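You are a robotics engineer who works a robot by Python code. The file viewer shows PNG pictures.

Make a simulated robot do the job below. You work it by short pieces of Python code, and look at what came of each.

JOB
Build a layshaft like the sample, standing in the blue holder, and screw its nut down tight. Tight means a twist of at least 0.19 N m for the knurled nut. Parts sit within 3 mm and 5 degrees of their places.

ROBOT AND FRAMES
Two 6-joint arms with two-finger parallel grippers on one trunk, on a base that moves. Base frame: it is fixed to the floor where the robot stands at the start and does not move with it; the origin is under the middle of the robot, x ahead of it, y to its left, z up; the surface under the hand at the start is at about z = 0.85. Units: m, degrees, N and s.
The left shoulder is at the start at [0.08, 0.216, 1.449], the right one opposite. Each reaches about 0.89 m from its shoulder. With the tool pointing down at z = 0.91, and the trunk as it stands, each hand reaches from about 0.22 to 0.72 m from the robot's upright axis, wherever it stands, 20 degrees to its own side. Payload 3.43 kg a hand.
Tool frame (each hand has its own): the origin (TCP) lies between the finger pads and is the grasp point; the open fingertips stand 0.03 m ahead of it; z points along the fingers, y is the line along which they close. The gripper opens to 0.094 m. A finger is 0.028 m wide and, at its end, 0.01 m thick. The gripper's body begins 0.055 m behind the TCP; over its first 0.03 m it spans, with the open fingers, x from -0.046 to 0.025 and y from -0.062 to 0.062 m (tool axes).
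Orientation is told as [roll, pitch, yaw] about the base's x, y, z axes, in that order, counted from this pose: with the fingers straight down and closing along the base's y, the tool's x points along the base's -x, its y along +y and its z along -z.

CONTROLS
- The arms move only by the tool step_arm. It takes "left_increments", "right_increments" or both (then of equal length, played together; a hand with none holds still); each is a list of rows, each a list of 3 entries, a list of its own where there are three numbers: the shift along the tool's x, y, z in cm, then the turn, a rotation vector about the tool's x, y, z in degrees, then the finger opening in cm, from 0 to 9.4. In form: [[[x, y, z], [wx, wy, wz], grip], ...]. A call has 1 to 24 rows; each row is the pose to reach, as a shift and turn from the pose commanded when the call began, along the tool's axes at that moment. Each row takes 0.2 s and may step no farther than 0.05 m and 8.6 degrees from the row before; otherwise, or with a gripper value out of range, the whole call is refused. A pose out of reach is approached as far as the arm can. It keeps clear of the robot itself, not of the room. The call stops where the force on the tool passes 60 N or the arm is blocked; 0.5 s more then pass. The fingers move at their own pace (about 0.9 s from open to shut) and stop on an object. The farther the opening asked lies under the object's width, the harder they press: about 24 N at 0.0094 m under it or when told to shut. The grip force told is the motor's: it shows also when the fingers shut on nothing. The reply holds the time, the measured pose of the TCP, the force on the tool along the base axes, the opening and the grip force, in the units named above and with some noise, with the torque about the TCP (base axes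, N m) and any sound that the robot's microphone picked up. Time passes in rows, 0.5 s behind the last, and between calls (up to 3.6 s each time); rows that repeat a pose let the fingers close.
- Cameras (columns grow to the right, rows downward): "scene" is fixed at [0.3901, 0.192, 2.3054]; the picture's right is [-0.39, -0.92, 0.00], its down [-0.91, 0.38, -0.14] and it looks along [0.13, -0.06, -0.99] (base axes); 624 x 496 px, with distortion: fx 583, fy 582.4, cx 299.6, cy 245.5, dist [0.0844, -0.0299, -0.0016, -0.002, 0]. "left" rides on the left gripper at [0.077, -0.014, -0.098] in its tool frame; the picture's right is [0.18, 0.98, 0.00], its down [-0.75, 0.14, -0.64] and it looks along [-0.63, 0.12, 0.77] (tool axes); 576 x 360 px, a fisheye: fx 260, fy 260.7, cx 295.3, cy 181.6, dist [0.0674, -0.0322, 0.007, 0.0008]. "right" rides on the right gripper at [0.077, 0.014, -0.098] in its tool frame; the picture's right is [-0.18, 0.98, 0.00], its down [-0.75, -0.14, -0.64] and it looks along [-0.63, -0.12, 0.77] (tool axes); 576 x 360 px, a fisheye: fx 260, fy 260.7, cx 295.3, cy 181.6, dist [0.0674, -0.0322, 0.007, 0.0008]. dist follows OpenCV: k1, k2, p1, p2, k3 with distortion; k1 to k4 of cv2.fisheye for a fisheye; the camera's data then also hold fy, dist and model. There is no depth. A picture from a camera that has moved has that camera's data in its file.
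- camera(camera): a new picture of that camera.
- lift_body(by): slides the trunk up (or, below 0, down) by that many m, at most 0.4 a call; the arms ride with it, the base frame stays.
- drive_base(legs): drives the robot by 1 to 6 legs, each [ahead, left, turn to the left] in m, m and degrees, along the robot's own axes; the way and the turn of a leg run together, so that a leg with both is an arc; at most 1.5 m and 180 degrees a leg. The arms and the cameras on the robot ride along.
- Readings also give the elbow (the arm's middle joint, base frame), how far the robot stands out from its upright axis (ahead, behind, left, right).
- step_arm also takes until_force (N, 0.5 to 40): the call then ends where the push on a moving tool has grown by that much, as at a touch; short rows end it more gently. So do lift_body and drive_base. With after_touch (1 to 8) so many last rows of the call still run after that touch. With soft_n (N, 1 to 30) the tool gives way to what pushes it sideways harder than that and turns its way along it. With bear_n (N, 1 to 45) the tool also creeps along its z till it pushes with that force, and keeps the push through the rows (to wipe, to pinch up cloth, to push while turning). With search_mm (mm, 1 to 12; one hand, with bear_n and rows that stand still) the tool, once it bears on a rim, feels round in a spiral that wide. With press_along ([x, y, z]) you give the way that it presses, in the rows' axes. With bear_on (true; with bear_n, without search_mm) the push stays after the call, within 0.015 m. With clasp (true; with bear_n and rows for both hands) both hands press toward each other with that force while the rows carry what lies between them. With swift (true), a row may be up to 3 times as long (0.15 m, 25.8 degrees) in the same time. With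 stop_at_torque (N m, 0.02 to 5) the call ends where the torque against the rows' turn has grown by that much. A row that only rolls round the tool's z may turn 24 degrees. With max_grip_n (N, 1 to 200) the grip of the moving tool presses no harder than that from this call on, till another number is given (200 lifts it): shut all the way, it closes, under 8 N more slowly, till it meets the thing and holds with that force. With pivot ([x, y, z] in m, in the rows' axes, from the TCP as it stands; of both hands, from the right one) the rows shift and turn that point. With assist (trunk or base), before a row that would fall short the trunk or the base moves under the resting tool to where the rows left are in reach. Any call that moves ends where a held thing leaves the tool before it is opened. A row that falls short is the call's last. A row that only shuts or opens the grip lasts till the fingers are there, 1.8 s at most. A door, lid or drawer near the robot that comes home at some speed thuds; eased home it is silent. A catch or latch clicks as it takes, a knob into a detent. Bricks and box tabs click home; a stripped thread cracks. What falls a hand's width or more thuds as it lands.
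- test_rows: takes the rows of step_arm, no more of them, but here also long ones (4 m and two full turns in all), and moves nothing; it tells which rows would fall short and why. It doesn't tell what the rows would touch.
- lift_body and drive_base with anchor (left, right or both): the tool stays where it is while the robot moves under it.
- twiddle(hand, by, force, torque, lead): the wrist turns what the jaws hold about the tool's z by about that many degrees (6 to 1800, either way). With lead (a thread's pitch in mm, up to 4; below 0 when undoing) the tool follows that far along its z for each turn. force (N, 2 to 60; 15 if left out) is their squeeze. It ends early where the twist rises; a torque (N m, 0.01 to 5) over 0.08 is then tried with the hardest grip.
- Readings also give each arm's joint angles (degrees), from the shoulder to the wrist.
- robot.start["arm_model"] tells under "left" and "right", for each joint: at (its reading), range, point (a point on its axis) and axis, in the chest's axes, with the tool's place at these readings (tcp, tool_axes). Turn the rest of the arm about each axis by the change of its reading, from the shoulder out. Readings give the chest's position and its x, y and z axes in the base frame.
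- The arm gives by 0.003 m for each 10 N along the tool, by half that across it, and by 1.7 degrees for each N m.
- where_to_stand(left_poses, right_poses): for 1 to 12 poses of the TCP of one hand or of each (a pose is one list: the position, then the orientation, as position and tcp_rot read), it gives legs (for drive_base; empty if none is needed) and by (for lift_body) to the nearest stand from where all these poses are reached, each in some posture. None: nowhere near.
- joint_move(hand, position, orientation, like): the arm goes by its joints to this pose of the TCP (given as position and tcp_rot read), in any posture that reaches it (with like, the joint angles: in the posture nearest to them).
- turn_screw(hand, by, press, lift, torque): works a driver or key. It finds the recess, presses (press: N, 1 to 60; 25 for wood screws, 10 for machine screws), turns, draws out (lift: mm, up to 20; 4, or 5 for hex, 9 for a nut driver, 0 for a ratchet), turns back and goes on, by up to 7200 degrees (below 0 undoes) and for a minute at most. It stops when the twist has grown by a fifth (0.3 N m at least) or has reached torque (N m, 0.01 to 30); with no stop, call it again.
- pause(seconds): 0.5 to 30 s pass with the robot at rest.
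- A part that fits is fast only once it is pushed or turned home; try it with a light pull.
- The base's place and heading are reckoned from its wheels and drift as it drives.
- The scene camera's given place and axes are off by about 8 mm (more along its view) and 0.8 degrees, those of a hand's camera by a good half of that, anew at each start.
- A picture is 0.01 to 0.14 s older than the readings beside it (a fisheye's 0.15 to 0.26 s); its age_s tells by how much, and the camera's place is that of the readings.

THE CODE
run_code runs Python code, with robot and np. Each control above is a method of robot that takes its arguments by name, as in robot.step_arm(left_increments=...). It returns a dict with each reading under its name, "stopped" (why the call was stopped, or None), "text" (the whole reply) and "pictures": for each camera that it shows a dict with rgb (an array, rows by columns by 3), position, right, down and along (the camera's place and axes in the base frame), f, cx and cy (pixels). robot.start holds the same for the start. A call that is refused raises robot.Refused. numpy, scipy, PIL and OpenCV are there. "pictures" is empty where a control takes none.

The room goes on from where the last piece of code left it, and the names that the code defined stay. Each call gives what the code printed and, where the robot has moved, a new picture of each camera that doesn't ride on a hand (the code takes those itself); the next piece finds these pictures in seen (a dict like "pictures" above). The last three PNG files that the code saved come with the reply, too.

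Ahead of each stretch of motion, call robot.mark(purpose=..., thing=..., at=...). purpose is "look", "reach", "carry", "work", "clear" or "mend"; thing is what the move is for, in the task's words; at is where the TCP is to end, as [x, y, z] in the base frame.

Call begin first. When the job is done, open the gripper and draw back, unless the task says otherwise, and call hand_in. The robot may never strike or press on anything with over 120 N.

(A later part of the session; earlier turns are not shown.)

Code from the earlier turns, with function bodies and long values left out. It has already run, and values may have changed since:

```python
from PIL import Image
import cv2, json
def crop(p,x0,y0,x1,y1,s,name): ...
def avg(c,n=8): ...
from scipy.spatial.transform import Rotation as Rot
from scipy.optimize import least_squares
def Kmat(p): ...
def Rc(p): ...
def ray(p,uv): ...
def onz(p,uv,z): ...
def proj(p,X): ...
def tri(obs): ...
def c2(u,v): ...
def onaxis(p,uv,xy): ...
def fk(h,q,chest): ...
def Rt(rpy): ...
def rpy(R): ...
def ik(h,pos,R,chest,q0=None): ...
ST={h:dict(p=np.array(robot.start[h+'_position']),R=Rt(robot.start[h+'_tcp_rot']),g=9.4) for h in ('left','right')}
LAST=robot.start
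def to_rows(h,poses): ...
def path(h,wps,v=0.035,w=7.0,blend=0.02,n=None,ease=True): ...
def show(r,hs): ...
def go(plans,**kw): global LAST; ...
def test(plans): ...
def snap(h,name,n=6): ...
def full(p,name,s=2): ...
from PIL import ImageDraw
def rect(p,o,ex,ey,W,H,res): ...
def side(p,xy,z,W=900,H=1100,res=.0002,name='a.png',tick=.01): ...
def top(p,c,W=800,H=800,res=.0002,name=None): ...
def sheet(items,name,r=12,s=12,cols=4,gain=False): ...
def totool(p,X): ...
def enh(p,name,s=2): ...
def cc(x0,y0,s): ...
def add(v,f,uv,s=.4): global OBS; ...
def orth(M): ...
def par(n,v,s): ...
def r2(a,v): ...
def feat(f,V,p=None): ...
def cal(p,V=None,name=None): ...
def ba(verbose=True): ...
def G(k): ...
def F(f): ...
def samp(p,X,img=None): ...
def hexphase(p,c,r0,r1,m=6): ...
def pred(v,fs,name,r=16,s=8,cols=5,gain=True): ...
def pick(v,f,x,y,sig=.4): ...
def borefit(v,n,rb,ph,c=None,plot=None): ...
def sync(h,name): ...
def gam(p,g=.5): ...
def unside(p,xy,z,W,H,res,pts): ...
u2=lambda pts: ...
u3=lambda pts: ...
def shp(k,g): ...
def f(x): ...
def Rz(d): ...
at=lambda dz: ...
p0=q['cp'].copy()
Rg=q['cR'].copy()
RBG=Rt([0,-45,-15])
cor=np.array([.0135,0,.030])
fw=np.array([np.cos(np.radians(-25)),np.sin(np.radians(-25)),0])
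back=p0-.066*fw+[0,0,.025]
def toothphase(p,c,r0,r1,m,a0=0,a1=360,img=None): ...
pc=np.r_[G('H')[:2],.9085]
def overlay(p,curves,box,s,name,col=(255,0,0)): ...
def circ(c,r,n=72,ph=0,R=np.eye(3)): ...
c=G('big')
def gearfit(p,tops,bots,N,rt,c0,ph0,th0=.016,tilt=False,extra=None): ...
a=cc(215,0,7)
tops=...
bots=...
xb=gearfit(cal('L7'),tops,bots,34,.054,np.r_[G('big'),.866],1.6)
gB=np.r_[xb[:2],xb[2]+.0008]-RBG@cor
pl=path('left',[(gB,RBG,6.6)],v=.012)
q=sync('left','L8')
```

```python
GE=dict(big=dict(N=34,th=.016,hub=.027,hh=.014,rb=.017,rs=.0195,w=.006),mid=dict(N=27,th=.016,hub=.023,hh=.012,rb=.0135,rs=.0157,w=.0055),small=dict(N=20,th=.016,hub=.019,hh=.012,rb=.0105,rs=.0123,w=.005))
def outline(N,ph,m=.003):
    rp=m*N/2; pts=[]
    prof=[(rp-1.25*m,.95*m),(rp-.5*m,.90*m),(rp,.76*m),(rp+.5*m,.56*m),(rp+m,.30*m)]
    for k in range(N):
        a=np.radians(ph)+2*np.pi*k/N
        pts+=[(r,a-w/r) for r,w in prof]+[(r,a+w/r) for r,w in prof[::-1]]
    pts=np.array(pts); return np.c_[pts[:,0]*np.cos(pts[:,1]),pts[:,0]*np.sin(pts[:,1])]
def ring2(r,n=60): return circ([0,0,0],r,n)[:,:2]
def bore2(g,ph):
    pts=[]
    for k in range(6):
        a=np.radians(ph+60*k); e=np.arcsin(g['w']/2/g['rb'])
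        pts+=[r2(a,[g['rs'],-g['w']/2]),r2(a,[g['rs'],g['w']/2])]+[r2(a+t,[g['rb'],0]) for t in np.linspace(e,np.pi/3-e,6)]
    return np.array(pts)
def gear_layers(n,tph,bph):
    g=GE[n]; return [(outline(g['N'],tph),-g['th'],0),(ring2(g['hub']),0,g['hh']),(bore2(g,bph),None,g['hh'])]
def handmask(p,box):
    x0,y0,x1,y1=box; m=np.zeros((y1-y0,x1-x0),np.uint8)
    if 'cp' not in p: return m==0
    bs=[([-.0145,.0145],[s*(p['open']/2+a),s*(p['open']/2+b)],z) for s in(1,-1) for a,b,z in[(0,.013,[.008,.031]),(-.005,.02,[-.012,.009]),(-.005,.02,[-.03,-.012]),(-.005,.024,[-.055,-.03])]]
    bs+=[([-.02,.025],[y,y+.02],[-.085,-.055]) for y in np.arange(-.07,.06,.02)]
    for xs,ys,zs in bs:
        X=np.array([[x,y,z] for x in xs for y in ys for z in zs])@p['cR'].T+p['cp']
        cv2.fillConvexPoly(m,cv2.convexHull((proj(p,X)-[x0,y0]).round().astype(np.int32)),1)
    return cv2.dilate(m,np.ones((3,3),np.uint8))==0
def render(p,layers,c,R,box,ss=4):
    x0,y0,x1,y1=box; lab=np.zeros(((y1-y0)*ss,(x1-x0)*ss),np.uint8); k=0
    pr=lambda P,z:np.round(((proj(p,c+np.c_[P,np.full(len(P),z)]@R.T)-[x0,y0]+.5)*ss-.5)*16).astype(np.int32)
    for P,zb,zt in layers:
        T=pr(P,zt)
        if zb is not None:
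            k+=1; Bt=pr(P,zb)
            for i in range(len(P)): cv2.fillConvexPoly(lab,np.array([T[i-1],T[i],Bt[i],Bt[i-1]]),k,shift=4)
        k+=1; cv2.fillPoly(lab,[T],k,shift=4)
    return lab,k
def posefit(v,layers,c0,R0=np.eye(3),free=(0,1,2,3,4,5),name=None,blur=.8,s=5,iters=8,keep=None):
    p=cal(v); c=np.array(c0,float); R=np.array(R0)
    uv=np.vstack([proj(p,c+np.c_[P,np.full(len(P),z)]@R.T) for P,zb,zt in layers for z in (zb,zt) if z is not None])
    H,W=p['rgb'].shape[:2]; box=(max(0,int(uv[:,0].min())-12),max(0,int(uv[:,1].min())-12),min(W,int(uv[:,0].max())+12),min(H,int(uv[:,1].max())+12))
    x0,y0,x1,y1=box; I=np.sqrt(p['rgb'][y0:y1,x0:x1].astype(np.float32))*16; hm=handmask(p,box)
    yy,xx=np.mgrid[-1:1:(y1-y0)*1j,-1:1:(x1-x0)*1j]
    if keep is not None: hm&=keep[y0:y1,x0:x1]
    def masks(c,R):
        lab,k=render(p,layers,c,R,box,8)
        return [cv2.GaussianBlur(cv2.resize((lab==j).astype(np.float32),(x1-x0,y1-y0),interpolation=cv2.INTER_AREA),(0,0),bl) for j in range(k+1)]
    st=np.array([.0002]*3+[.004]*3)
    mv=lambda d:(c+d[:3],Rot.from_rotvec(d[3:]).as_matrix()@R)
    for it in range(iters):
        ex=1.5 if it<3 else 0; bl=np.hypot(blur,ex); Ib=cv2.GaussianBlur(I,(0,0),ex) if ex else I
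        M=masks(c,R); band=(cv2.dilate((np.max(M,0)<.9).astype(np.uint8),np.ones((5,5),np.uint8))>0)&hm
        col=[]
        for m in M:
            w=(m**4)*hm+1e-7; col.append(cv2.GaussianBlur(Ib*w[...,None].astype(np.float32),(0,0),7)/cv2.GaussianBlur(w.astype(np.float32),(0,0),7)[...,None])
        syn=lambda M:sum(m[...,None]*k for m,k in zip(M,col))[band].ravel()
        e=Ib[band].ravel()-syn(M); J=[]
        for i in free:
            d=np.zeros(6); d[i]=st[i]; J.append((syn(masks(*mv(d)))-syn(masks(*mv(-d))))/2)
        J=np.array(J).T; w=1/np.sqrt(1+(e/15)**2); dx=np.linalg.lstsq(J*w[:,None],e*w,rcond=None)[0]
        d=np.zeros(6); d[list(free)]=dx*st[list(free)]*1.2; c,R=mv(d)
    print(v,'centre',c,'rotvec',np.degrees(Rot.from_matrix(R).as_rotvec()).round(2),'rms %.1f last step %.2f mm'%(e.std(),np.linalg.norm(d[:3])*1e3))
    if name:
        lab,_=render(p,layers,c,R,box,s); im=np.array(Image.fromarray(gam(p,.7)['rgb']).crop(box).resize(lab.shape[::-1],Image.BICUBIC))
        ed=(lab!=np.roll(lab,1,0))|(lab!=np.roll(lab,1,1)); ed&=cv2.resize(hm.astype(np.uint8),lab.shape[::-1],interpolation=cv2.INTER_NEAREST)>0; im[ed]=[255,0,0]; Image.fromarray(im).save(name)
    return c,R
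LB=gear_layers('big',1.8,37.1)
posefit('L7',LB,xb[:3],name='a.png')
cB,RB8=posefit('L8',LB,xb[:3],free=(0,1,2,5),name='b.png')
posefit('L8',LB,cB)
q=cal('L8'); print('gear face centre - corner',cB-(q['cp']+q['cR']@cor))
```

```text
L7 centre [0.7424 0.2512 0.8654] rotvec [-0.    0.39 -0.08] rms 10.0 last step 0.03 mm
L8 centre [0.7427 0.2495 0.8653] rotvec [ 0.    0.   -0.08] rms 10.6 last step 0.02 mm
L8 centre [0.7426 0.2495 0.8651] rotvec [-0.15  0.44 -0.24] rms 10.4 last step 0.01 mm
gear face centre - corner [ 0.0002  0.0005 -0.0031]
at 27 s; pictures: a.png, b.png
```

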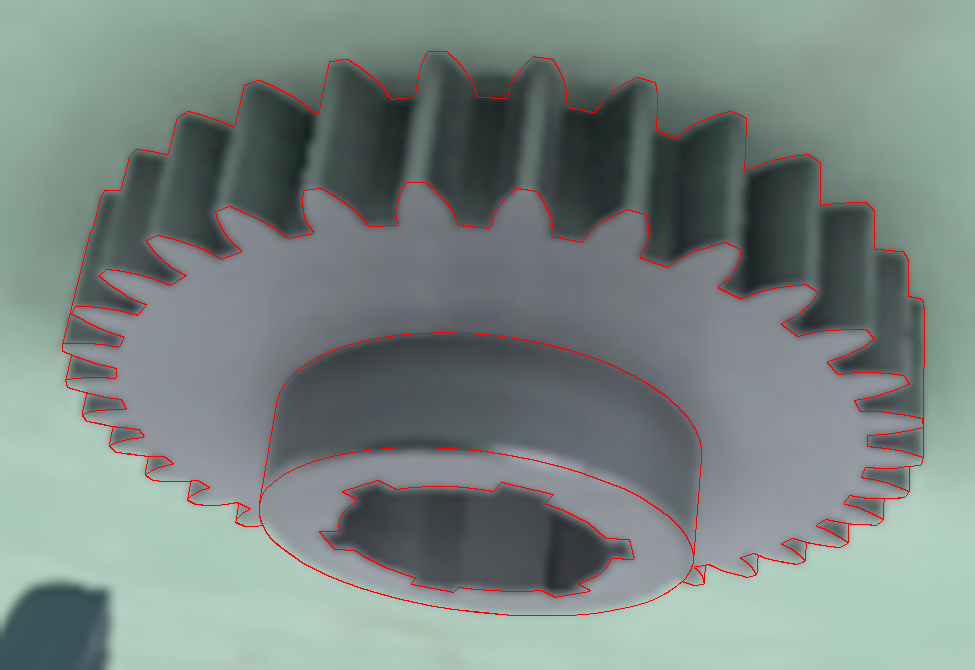

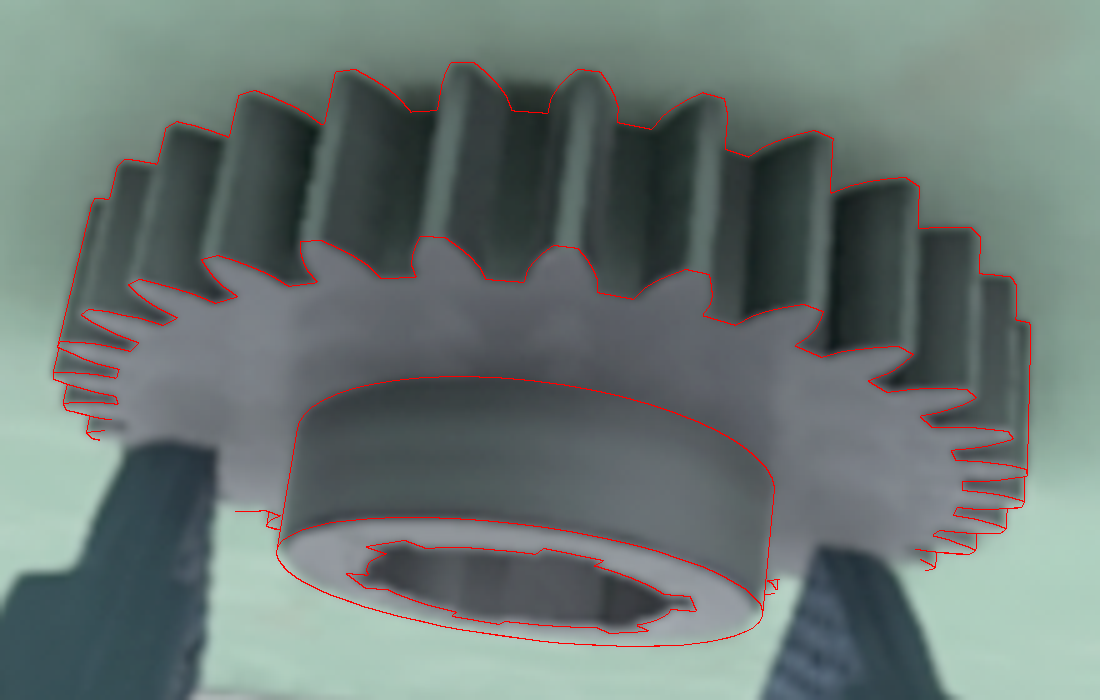

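```python
q=cal('L8'); Rg=q['cR'].copy(); p1=q['cp']+[.0002,.0005,-.0023]
go({'left':[(p1,Rg,6.0),(p1,Rg,0.0)]})
q=sync('left','L9'); c9,R9=posefit('L9',LB,cB,free=(0,1,2,5)); print('rel',c9-(q['cp']+q['cR']@cor))
ST['left']['p']=p1; ST['left']['R']=Rg
robot.mark(purpose='carry',thing='big gear',at=(np.r_[G('H')[:2],.925]-Rt([0,-45,-19.6])@cor).tolist())
go({'left':[(p1+[0,0,z],Rg,0.0) for z in (.003,.009,.016,.02)]})
q=sync('left','L10'); c10,R10=posefit('L10',LB,c9+[0,0,.02],name='a.png'); print('rel',c10-(q['cp']+q['cR']@cor))
```

```text
stopped: None | clock 28.0 | chest [-0.0002, 0.0, 1.4487]
left p [0.7309, 0.2565, 0.8964] rot [0.0, -45.2, -14.5] F [-0.6, -0.1, 5.7] T [-0.02, 0.12, 0.16] open 0.0534 grip 24.2 q [8.5, 31.1, 0.0, 44.1, 28.4, -35.9, -40.5]
left joints allow a turn about the tool's z of : [130.0, -210.0]
L9 cmd [0.7315 0.2527 0.8968] read [0.7309 0.2565 0.8964] cam [0.7314 0.254  0.8963] [  0.06 -45.2  -14.68]
L9 centre [0.7431 0.2507 0.8652] rotvec [ 0.   0.  -0.2] rms 10.8 last step 0.01 mm
rel [ 0.0003 -0.0003 -0.0003]
stopped: None | clock 29.8 | chest [0.0026, 0.0018, 1.4485]
left p [0.7335, 0.2549, 0.9155] rot [0.1, -44.7, -14.5] F [-0.6, -0.2, -9.7] T [0.03, 0.13, 0.0] open 0.0534 grip 23.6 q [8.5, 29.4, 0.0, 51.0, 25.1, -40.8, -36.5]
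left joints allow a turn about the tool's z of : [130.0, -210.0]
L10 cmd [0.7315 0.2527 0.9168] read [0.7335 0.2549 0.9155] cam [0.7329 0.2543 0.9135] [ -0.1  -44.85 -14.59]
L10 centre [0.7445 0.251  0.8822] rotvec [-0.2   0.28 -0.39] rms 9.8 last step 0.01 mm
rel [ 0.0004 -0.0003 -0.0005]
at 30 s; pictures: scene, a.png
```

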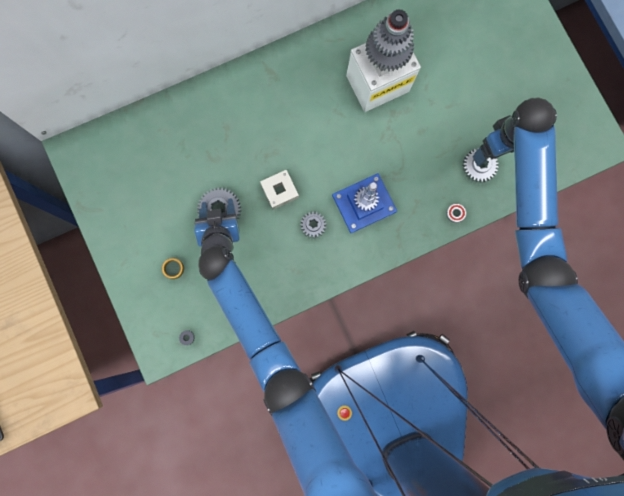

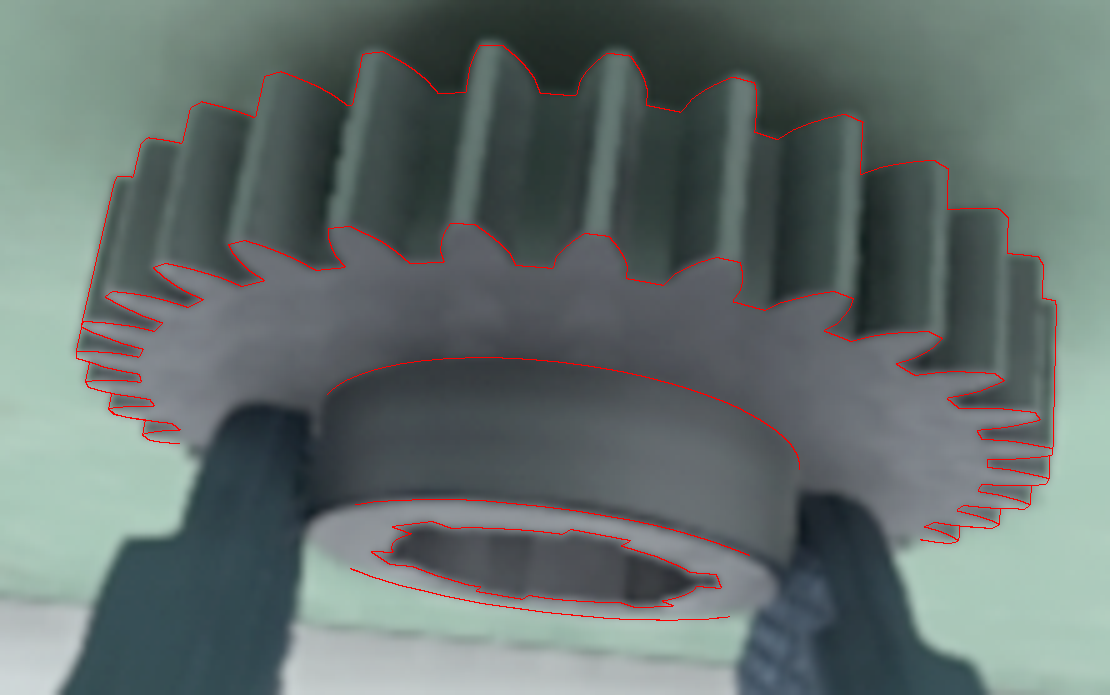

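```python
q=cal('L10'); g_t=q['cR'].T@(c10-q['cp']); g_R=q['cR'].T@Rot.from_rotvec(np.radians([.1,-.4,.15])).as_matrix()@R10
Rn=Rz(32.5-37.1)@g_R.T; print(rpy(Rn)); HX=G('H')[:2].copy()
at=lambda xyz:np.array(xyz)-Rn@g_t
pl=path('left',[(at([.735,.225,.965]),q['cR'],0),(at([.665,.03,1.074]),Rn,0),(at([*HX,1.074]),Rn,0)],v=.032,blend=.03)
pl+=[(at([*HX,z]),Rn,0) for z in (1.068,1.057,1.044,1.035)]
test({'left':pl})
go({'left':pl})
q=sync('left','L11'); S11=snap('scene','S11',16); full(q,'a.png')
c11,R11=posefit('L11',LB,q['cp']+q['cR']@g_t,q['cR']@g_R); print('pred',q['cp']+q['cR']@g_t)
side(q,HX,1.0,900,900,name='b.png'); top(cal('S11'),[*HX,1.0355],800,800,.00018,'c.png')
```

```text
[ -0.004  -44.7056 -19.02  ]
20 rows: every row is in reach
stopped: None | clock 34.4 | chest [0.0017, -0.0004, 1.4487]
left p [0.6112, -0.0831, 1.0676] rot [-0.2, -44.7, -19.2] F [0.5, 1.2, -10.2] T [0.04, 0.1, -0.01] open 0.0534 grip 24.4 q [-32.4, 20.3, 0.0, 93.1, -9.7, -69.6, 12.9]
left joints allow a turn about the tool's z of : [180.0, -160.0]
L11 cmd [ 0.6128 -0.0862  1.0663] read [ 0.6112 -0.0831  1.0676] cam [ 0.6117 -0.0855  1.0669] [ -0.17 -44.74 -19.23]
L11 centre [ 0.6234 -0.0899  1.0353] rotvec [-0.17  0.48 -5.12] rms 11.2 last step 0.01 mm
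pred [ 0.6229 -0.0897  1.0356]
at 34 s; pictures: scene, a.png, b.png, c.png
```

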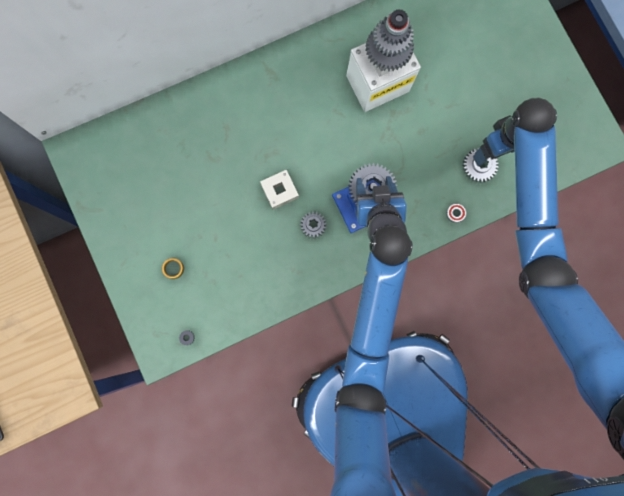

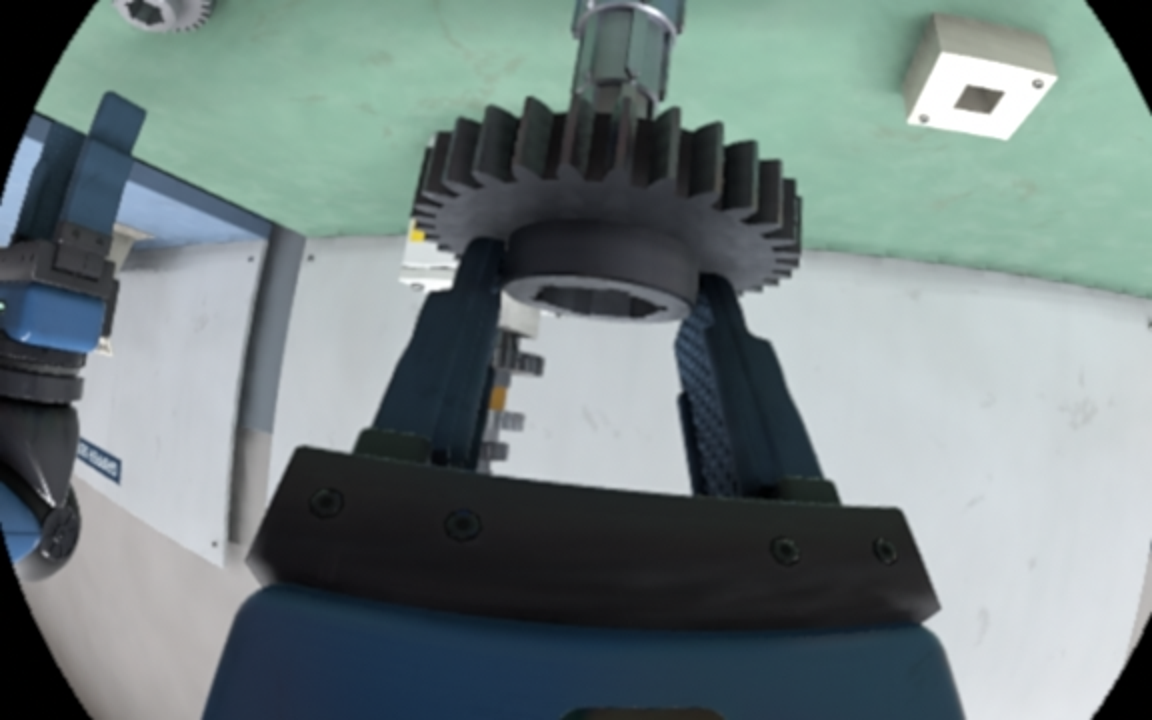

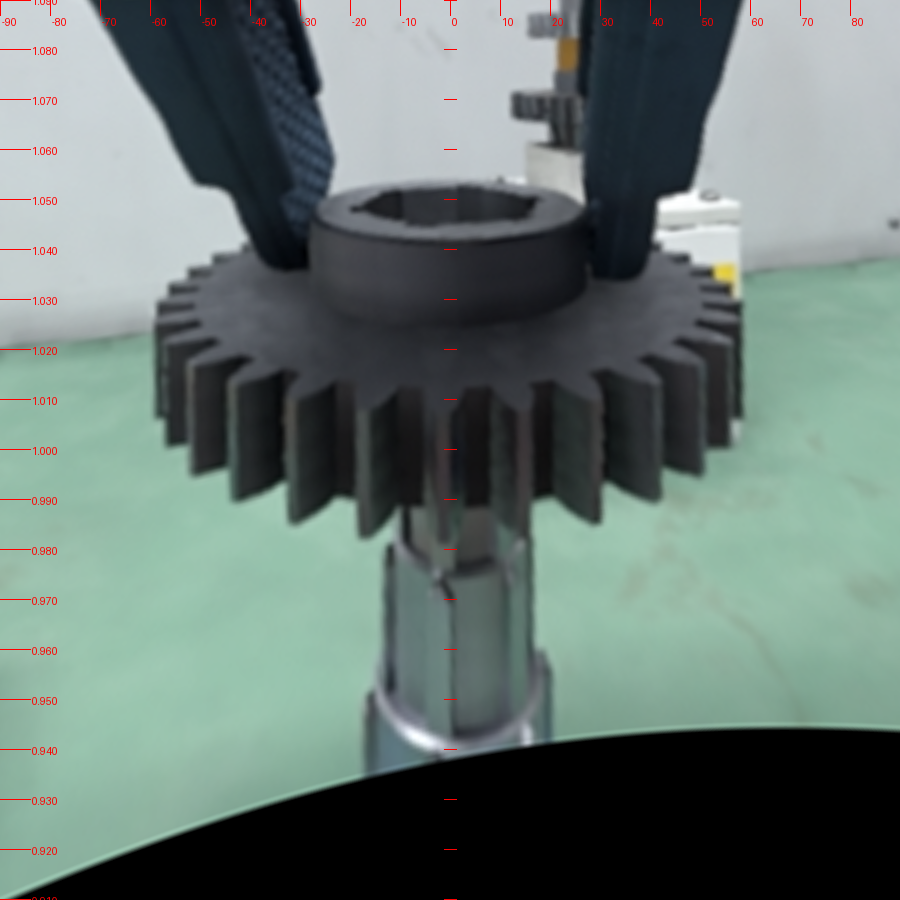

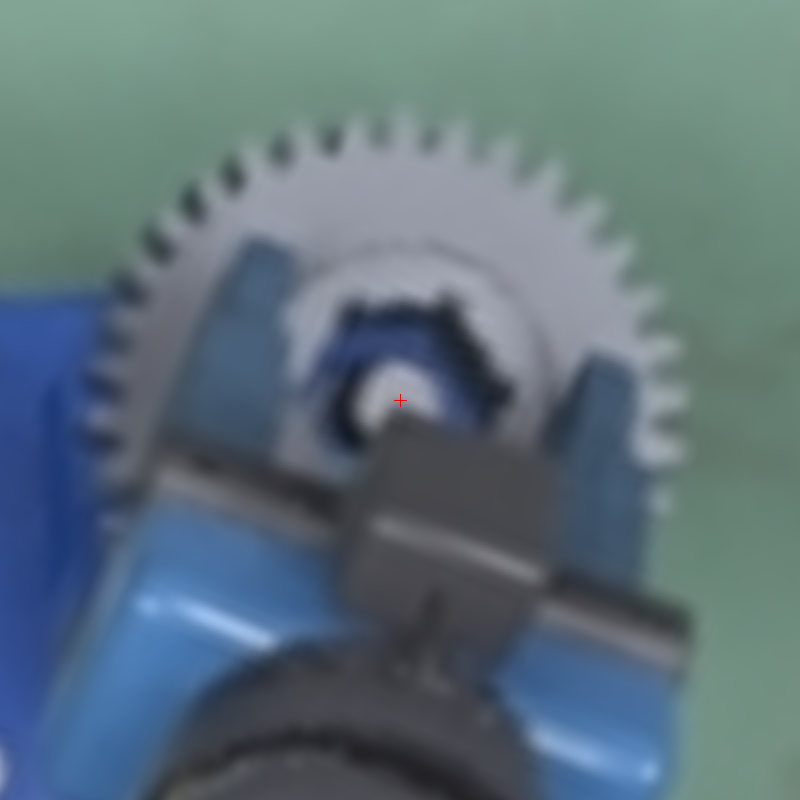

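```python
def scene_keep(sv,hv):
    p=cal(sv); q=cal(hv); m=np.zeros(p['rgb'].shape[:2],np.uint8); o=q['open']/2
    bs=[([-.0145,.0145],[s*(o-.001),s*(o+.013)],[.008,.031]) for s in(1,-1)]+[([-.0145,.0145],[s*(o-.005),s*(o+.024)],[-.055,.009]) for s in(1,-1)]+[([-.026,.026],[-.066,.066],[-.085,-.054]),([-.047,0],[-.018,.018],[-.085,-.054]),([-.045,.09],[-.055,.055],[-.25,-.075])]
    for xs,ys,zs in bs:
        X=np.array([[x,y,z] for x in xs for y in ys for z in zs])@q['cR'].T+q['cp']
        cv2.fillConvexPoly(m,cv2.convexHull(proj(p,X).round().astype(np.int32)),1)
    return cv2.dilate(m,np.ones((5,5),np.uint8))==0
ctop,_=posefit('S7',[(ring2(.007),None,0)],[*HX,1.0355],free=(0,1),blur=.6,iters=10)
cpin,Rp=posefit('S7',[(outline(18,12.5),-.016,0),(ring2(.018),0,.05),(ring2(.014),.05,.08),(ring2(.011),.08,.12)],[*HX,.9075],free=(0,1,5),blur=.6,name='b.png',s=12)
cs,Rs_=posefit('S11',LB,c11,Rz(-5),free=(0,1,5),keep=scene_keep('S11','L11'),blur=.6,name='a.png',s=10)
```

```text
S7 centre [ 0.624  -0.0895  1.0355] rotvec [0. 0. 0.] rms 12.0 last step 0.07 mm
S7 centre [ 0.6245 -0.0905  0.9075] rotvec [ 0.    0.   -0.19] rms 14.3 last step 0.12 mm
S11 centre [ 0.6214 -0.0887  1.0353] rotvec [0.   0.   6.21] rms 7.1 last step 0.78 mm
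at 34 s; pictures: b.png, a.png
```

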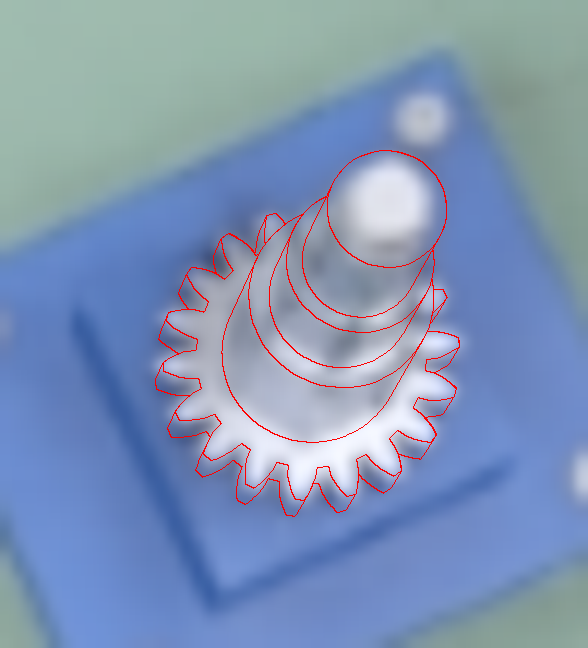

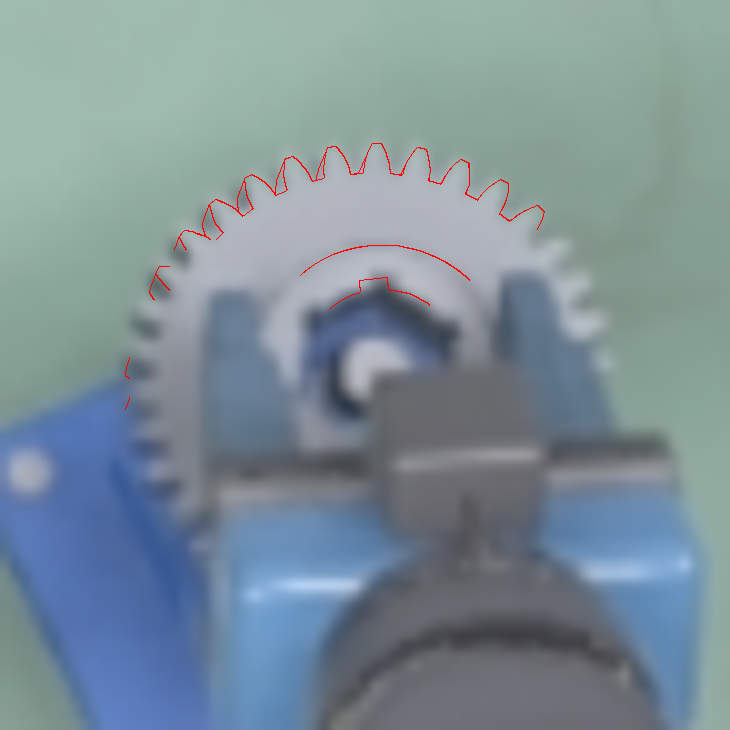

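```python
cs,Rs_=posefit('S11',LB,c11,Rz(-5),free=(0,1),keep=scene_keep('S11','L11'),blur=.6,iters=12)
posefit('S6',LB,[.7425,.252,.8653],np.eye(3),free=(0,1),blur=.6,iters=12)
d=np.r_[np.array([.6241,-.0902])-cs[:2],0]; print(d)
d=.5*d+.5*np.array([.0001,-.0021,0]); assert np.linalg.norm(d)<.004
q=cal('L11'); p0=q['cp'].copy(); Rg=Rz(.3)@q['cR']
pl=[(p0+d*min(1,z/.01)-[0,0,z],Rg,0) for z in np.arange(.005,.0551,.005)]
go({'left':pl},until_force=6)
q=sync('left','L12'); S12=snap('scene','S12',16)
c12,R12=posefit('L12',LB,q['cp']+q['cR']@g_t,q['cR']@g_R)
cs,Rs_=posefit('S12',LB,c12,R12,free=(0,1),keep=scene_keep('S12','L12'),blur=.6,iters=12)
side(q,HX,.97,900,1000,res=.00016,name='b.png'); top(cal('S12'),[*HX,c12[2]],800,800,.00018,'c.png')
```

```text
S11 centre [ 0.6217 -0.0878  1.0353] rotvec [ 0.  0. -5.] rms 5.8 last step 0.03 mm
S6 centre [0.7428 0.2517 0.8653] rotvec [0. 0. 0.] rms 7.8 last step 0.05 mm
[ 0.0024 -0.0024  0.    ]
stopped: None | clock 37.3 | chest [0.0017, -0.0005, 1.4487]
left p [0.6116, -0.0859, 1.013] rot [-0.3, -44.8, -18.7] F [-0.3, -0.4, -8.9] T [0.03, 0.13, 0.0] open 0.0534 grip 24.0 q [-32.8, 18.8, 0.0, 85.4, -11.1, -60.5, 15.6]
left joints allow a turn about the tool's z of : [180.0, -150.0]
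L12 cmd [ 0.6129 -0.0877  1.0119] read [ 0.6116 -0.0859  1.013 ] cam [ 0.6126 -0.0869  1.0129] [ -0.25 -44.87 -18.65]
L12 centre [ 0.6244 -0.0912  0.9815] rotvec [-0.28  0.13 -4.52] rms 12.4 last step 0.02 mm
S12 centre [ 0.6179 -0.0947  0.9815] rotvec [-0.28  0.13 -4.52] rms 10.6 last step 0.12 mm
at 37 s; pictures: scene, b.png, c.png
```

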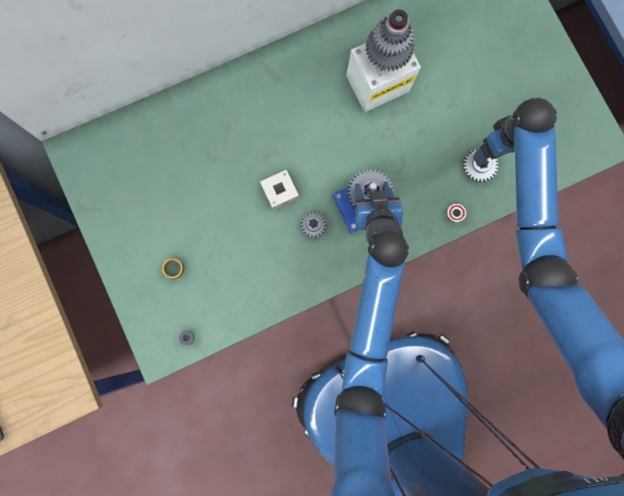

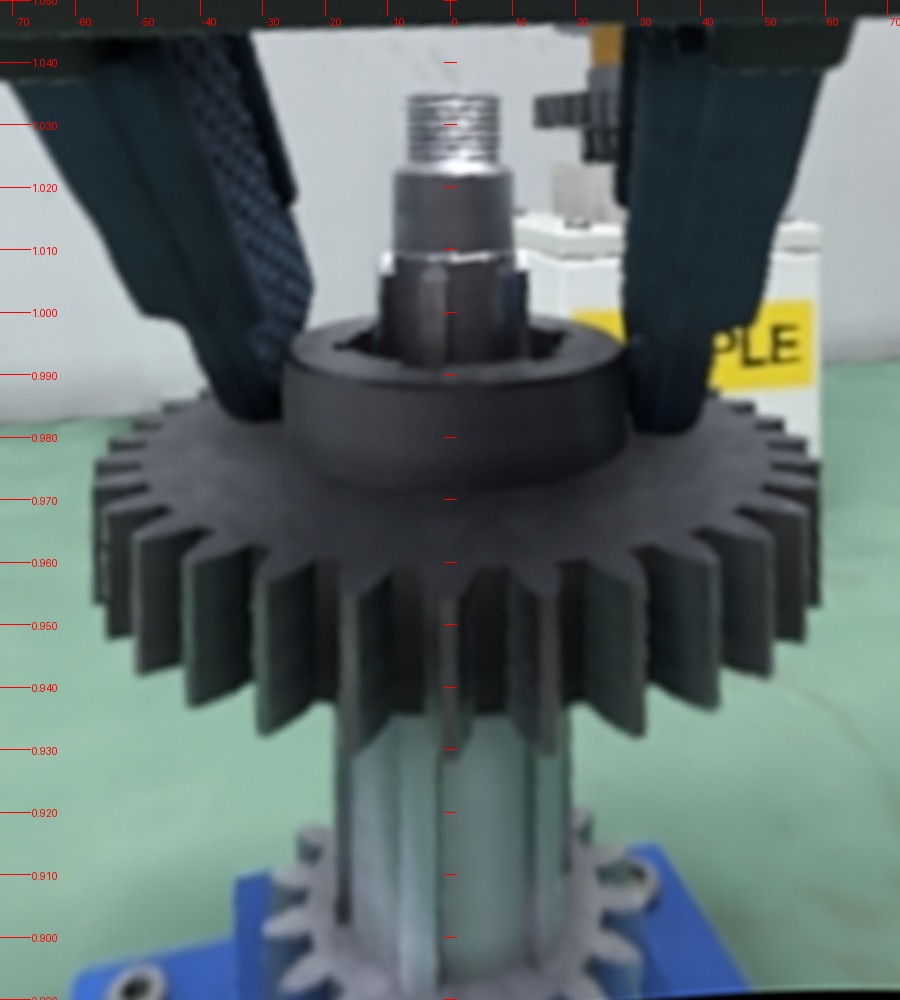

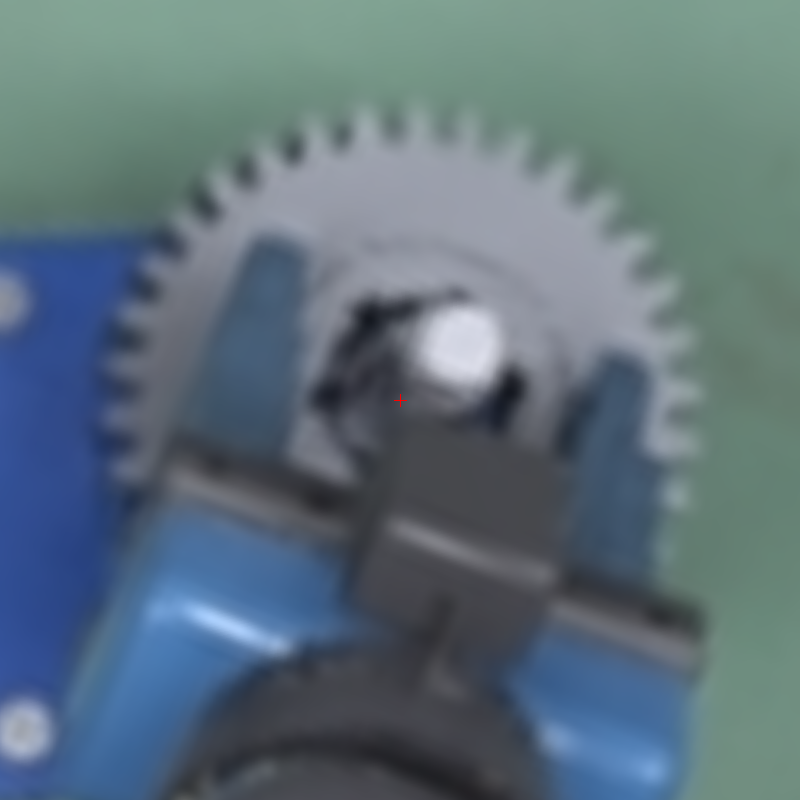

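```python
import inspect
_pf=posefit
def scenefit(v,layers,c0,R0,keep=None,rng=.003):
    """small grid search in x,y on the scene picture"""
    p=cal(v); uv=np.vstack([proj(p,c0+np.c_[P,np.full(len(P),zt)]@R0.T) for P,zb,zt in layers])
    box=(int(uv[:,0].min())-6,int(uv[:,1].min())-6,int(uv[:,0].max())+8,int(uv[:,1].max())+8); x0,y0,x1,y1=box
    I=p['rgb'][y0:y1,x0:x1].astype(float); hm=np.ones(I.shape[:2],bool) if keep is None else keep[y0:y1,x0:x1]
    yy,xx=np.mgrid[-1:1:(y1-y0)*1j,-1:1:(x1-x0)*1j]; out=[]
    for dx in np.arange(-rng,rng+1e-6,.0005):
        for dy in np.arange(-rng,rng+1e-6,.0005):
            lab,k=render(p,layers,c0+[dx,dy,0],R0,box,8)
            M=[cv2.GaussianBlur(cv2.resize((lab==j).astype(np.float32),(x1-x0,y1-y0),interpolation=cv2.INTER_AREA),(0,0),.6) for j in range(k+1)]
            A=np.stack([(m*b)[hm] for m in M for b in(1,xx,yy)],1); e=I[hm]-A@np.linalg.lstsq(A,I[hm],rcond=1e-3)[0]; out.append((dx,dy,(e**2).mean()))
    out=np.array(out); b=out[np.argsort(out[:,2])[:4]]; c=c0+np.r_[np.average(b[:,:2],axis=0,weights=[4,3,2,1]),0]; print(v,'scene fit',c,b[0,2]**.5); return c
cs=scenefit('S12',LB,c12,R12,scene_keep('S12','L12'))
d=np.r_[np.array([.6243,-.0904])-cs[:2],0]; d=.5*d+.5*np.array([0,.0003,0]); print(d); assert np.linalg.norm(d)<.0015
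q=cal('L12'); p0=q['cp'].copy(); Rg=q['cR']
zs=list(np.arange(.003,.0211,.003))+list(np.arange(.026,.0511,.005))+[.055,.058,.060,.062]
r=go({'left':[(p0+d-[0,0,z],Rg,0) for z in zs]},until_force=9)
q=sync('left','L13'); c13,R13=posefit('L13',LB,q['cp']+q['cR']@g_t,q['cR']@g_R)
side(q,HX,.94,900,1000,res=.00016,name='b.png')
```

```text
S12 scene fit [ 0.6229 -0.0904  0.9815] 9.996570150589005
[0.0007 0.0002 0.    ]
(state from readings)
stopped: stopped in row 17 (left hand): the force on the tool changed by as much as was asked; the commanded pose now lies on the row's line, as far along as the tool got | clock 41.5 | chest [0.0021, -0.0005, 1.4487]
left p [0.6128, -0.0861, 0.9546] rot [-0.2, -45.0, -18.8] F [-0.7, -0.3, -7.5] T [0.05, 0.0, -0.01] open 0.0534 grip 24.3 q [-32.7, 18.5, 0.0, 75.2, -12.6, -50.1, 18.1]
left joints allow a turn about the tool's z of : [190.0, -150.0]
stopped in row 17 (left hand) : the force on the tool changed by as much as was asked; the commanded pose now lies on the row's line, as far along as the tool got
L13 cmd [ 0.6128 -0.0861  0.9546] read [ 0.6128 -0.0861  0.9546] cam [ 0.6134 -0.0871  0.9548] [ -0.13 -45.04 -18.77]
L13 centre [ 0.6251 -0.0913  0.9236] rotvec [-0.14  0.07 -4.87] rms 12.7 last step 0.01 mm
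at 42 s; pictures: scene, b.png
```

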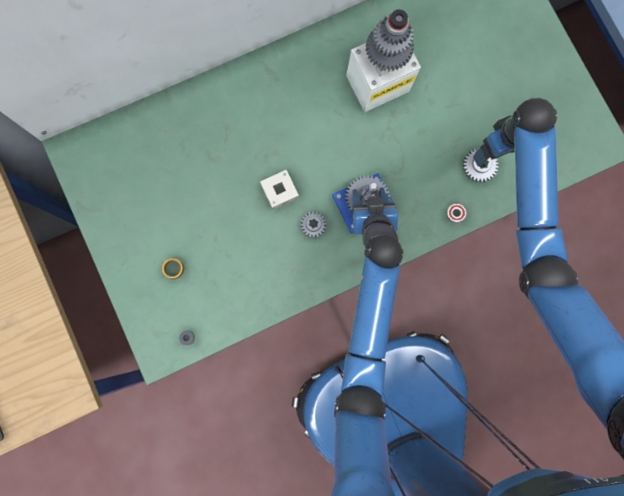

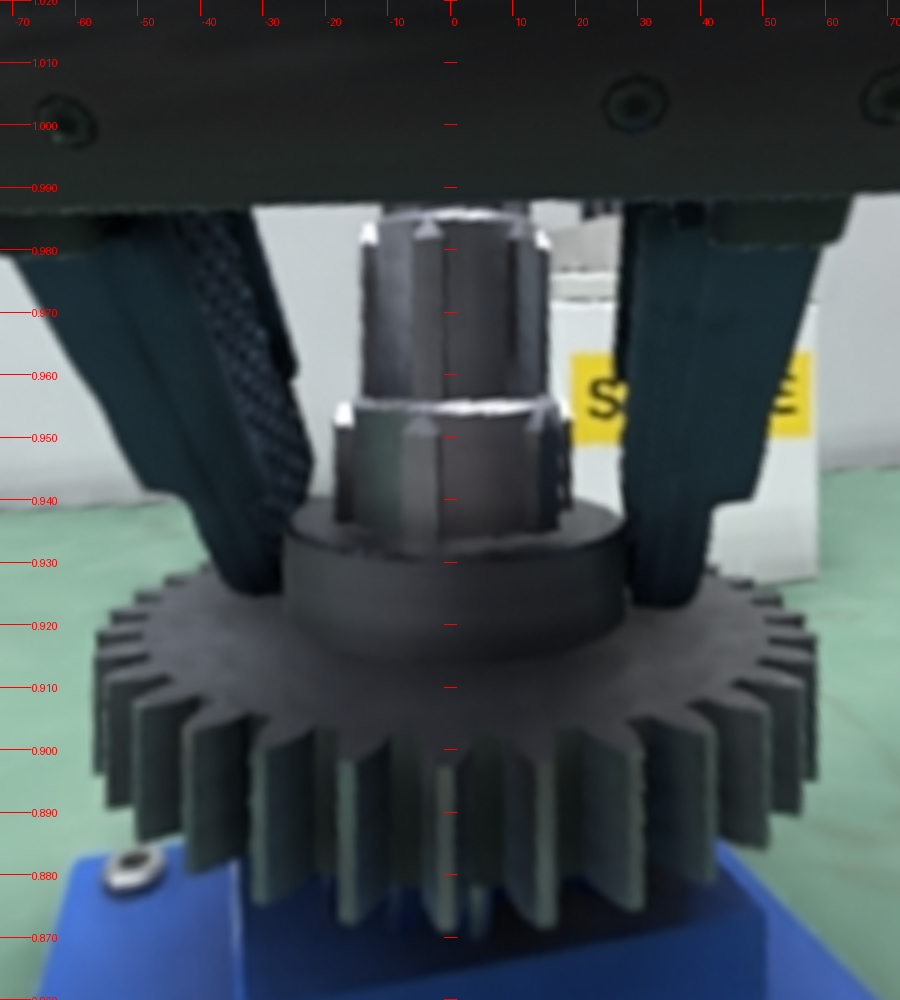

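```python
q=cal('L13'); p0=q['cp'].copy(); Rg=q['cR'].copy()
fw=np.array([np.cos(np.radians(-19)),np.sin(np.radians(-19)),0])
back=p0-.06*fw+[0,0,.02]
robot.mark(purpose='clear',thing='big gear',at=back.tolist())
ST['left']['g']=7.0
go({'left':[(p0,Rg,7.0)]+path('left',[(back,Rg,7.0)],v=.03)})
q=sync('left','L14')
RSP=Rt([0,-45,0]); gP=np.r_[G('spacer'),.855]-RSP@cor
pl=path('left',[(back+[.03,.2,-.01],Rt([0,-45,-11]),7.0),(gP+[-.012,0,.03],RSP,7.0)],v=.04)
test({'left':pl})
robot.mark(purpose='reach',thing='spacer',at=gP.tolist())
go({'left':pl})
q=sync('left','L15'); S15=snap('scene','S15',16); full(q,'a.png')
LS=[(ring2(.025),-.02,0),(ring2(.020),None,0)]
c15,_=posefit('L15',LS,F('spacer'),free=(0,1,2),name='c.png')
posefit('L14',LB,c13,R13); side(cal('L14'),HX,.95,900,1000,res=.00016,name='b.png')
```

```text
stopped: None | clock 43.9 | chest [-0.0002, -0.0001, 1.4487]
left p [0.5551, -0.067, 0.9729] rot [-0.2, -45.0, -18.8] F [0.2, 0.5, 0.4] T [0.0, -0.01, -0.01] open 0.0701 grip 0.0 q [-34.8, 8.9, 0.0, 91.5, -13.2, -57.2, 18.7]
left joints allow a turn about the tool's z of : [190.0, -150.0]
L14 cmd [ 0.5567 -0.0675  0.9748] read [ 0.5551 -0.067   0.9729] cam [ 0.5549 -0.0687  0.973 ] [ -0.1  -45.04 -18.86]
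14 rows: every row is in reach
(state from readings)
stopped: None | clock 47.2 | chest [-0.0, 0.0001, 1.4487]
left p [0.6266, 0.4135, 0.9198] rot [0.3, -44.9, -0.2] F [1.1, 0.0, -0.3] T [0.01, -0.03, -0.01] open 0.0701 grip 0.0 q [26.2, 15.2, 0.0, 73.5, 24.0, -49.4, -35.5]
left joints allow a turn about the tool's z of : [130.0, -200.0]
L15 cmd [0.6266 0.4135 0.9198] read [0.6266 0.4135 0.9198] cam [0.6276 0.4134 0.9191] [  0.17 -44.99  -0.09]
L15 centre [0.6556 0.4121 0.8682] rotvec [0. 0. 0.] rms 12.9 last step 0.04 mm
L14 centre [ 0.6256 -0.0922  0.9223] rotvec [ 0.02  0.08 -4.8 ] rms 15.0 last step 0.02 mm
at 47 s; pictures: scene, a.png, c.png, b.png
```

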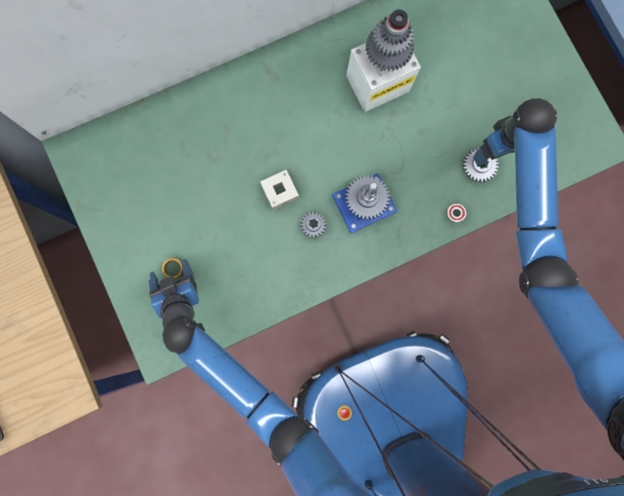

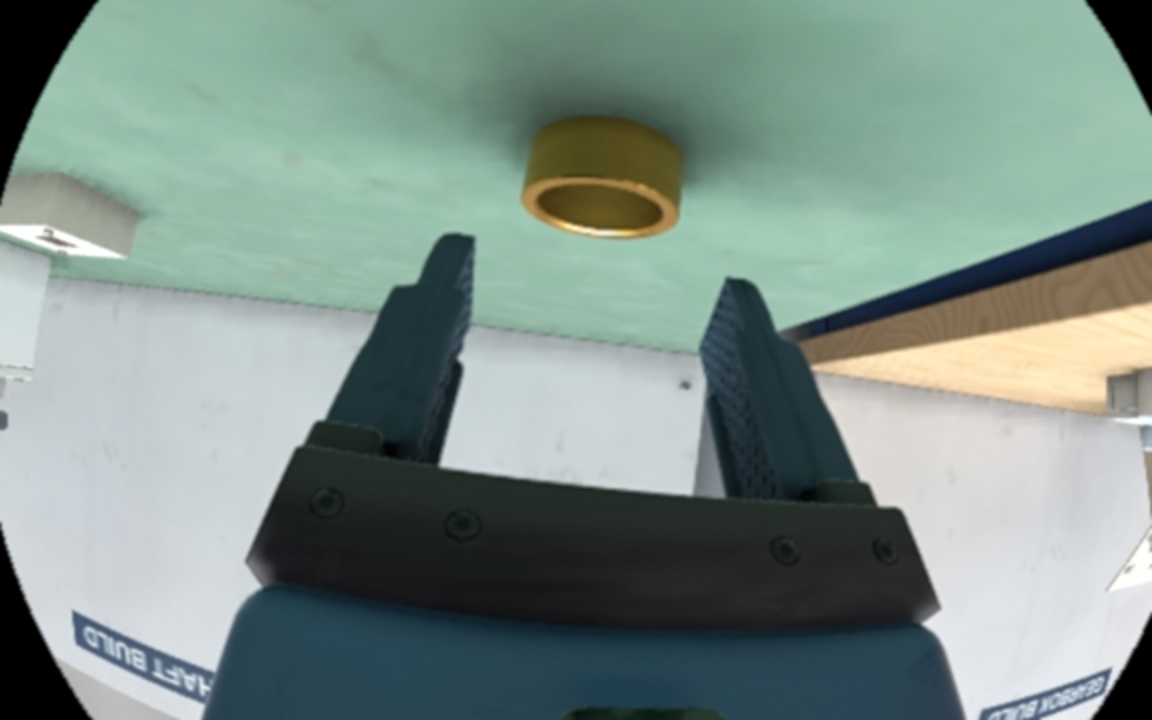

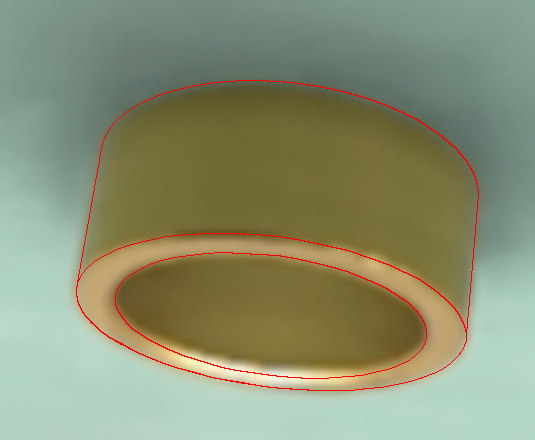

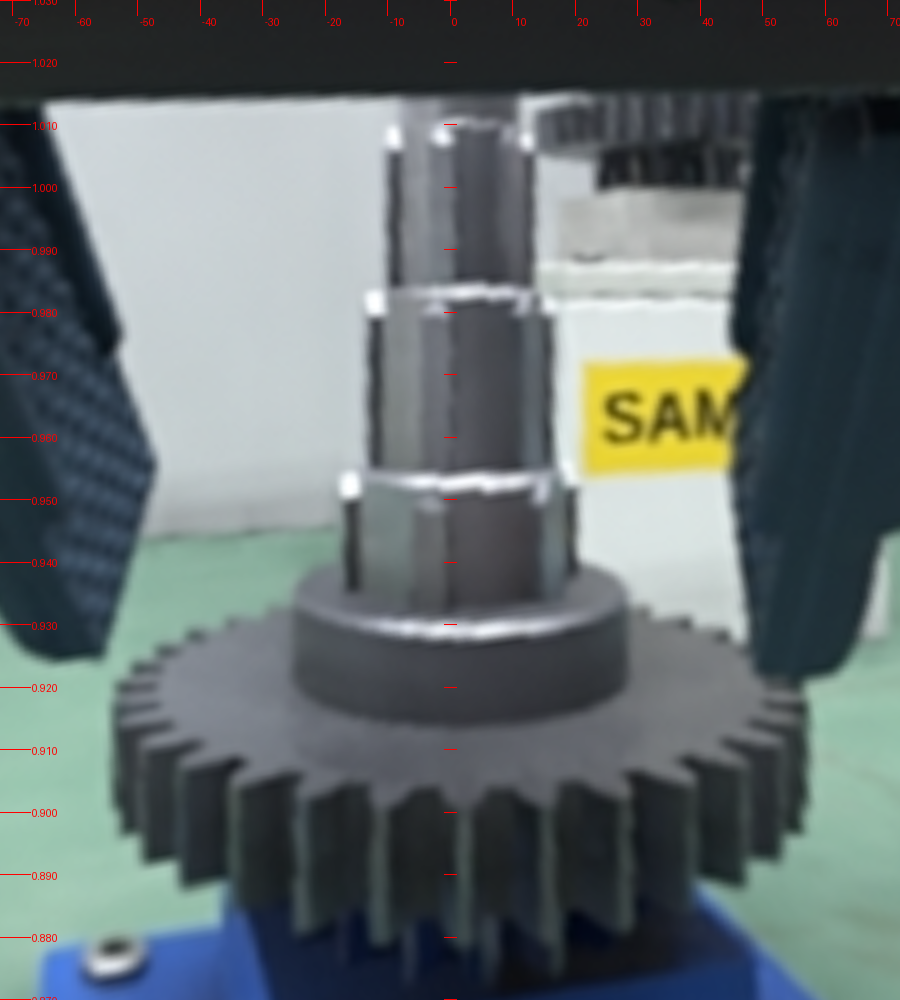

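```python
gP=np.array([.6535,.4119,.8545])-RSP@cor
pl=path('left',[(gP,RSP,6.2)],v=.015)+[(gP,RSP,0)]
go({'left':pl})
q=sync('left','L16'); S16=snap('scene','S16',16)
od=LAST['left_opening']+.0006; LS=[(ring2(od/2),-.02,0),(ring2(od/2-.005),None,0)]
c16,_=posefit('L16',LS,[.6535,.4119,.869],free=(0,1,2),name='c.png'); print('rel',c16-(q['cp']+q['cR']@cor))
posefit('L15',LS,c15,free=(0,1,2))
print(scenefit('S15',LS,F('spacer'),np.eye(3),scene_keep('S15','L15')))
```

```text
stopped: None | clock 49.1 | chest [0.0001, 0.0001, 1.4487]
left p [0.6415, 0.4121, 0.8855] rot [0.2, -44.8, -0.1] F [0.6, -0.1, -0.4] T [-0.03, -0.02, -0.02] open 0.0485 grip 23.6 q [25.1, 19.0, 0.0, 62.0, 26.3, -42.1, -38.7]
left joints allow a turn about the tool's z of : [130.0, -210.0]
L16 cmd [0.6418 0.4119 0.8853] read [0.6415 0.4121 0.8855] cam [0.642  0.4102 0.8848] [  0.3  -44.72  -0.26]
L16 centre [0.657  0.4108 0.8671] rotvec [0. 0. 0.] rms 17.8 last step 0.19 mm
rel [0.0035 0.0004 0.0131]
L15 centre [0.6531 0.4119 0.8692] rotvec [0. 0. 0.] rms 12.5 last step 0.25 mm
S15 scene fit [0.6524 0.4122 0.869 ] 8.40063639721898
[0.6524 0.4122 0.869 ]
at 49 s; pictures: scene, c.png
```

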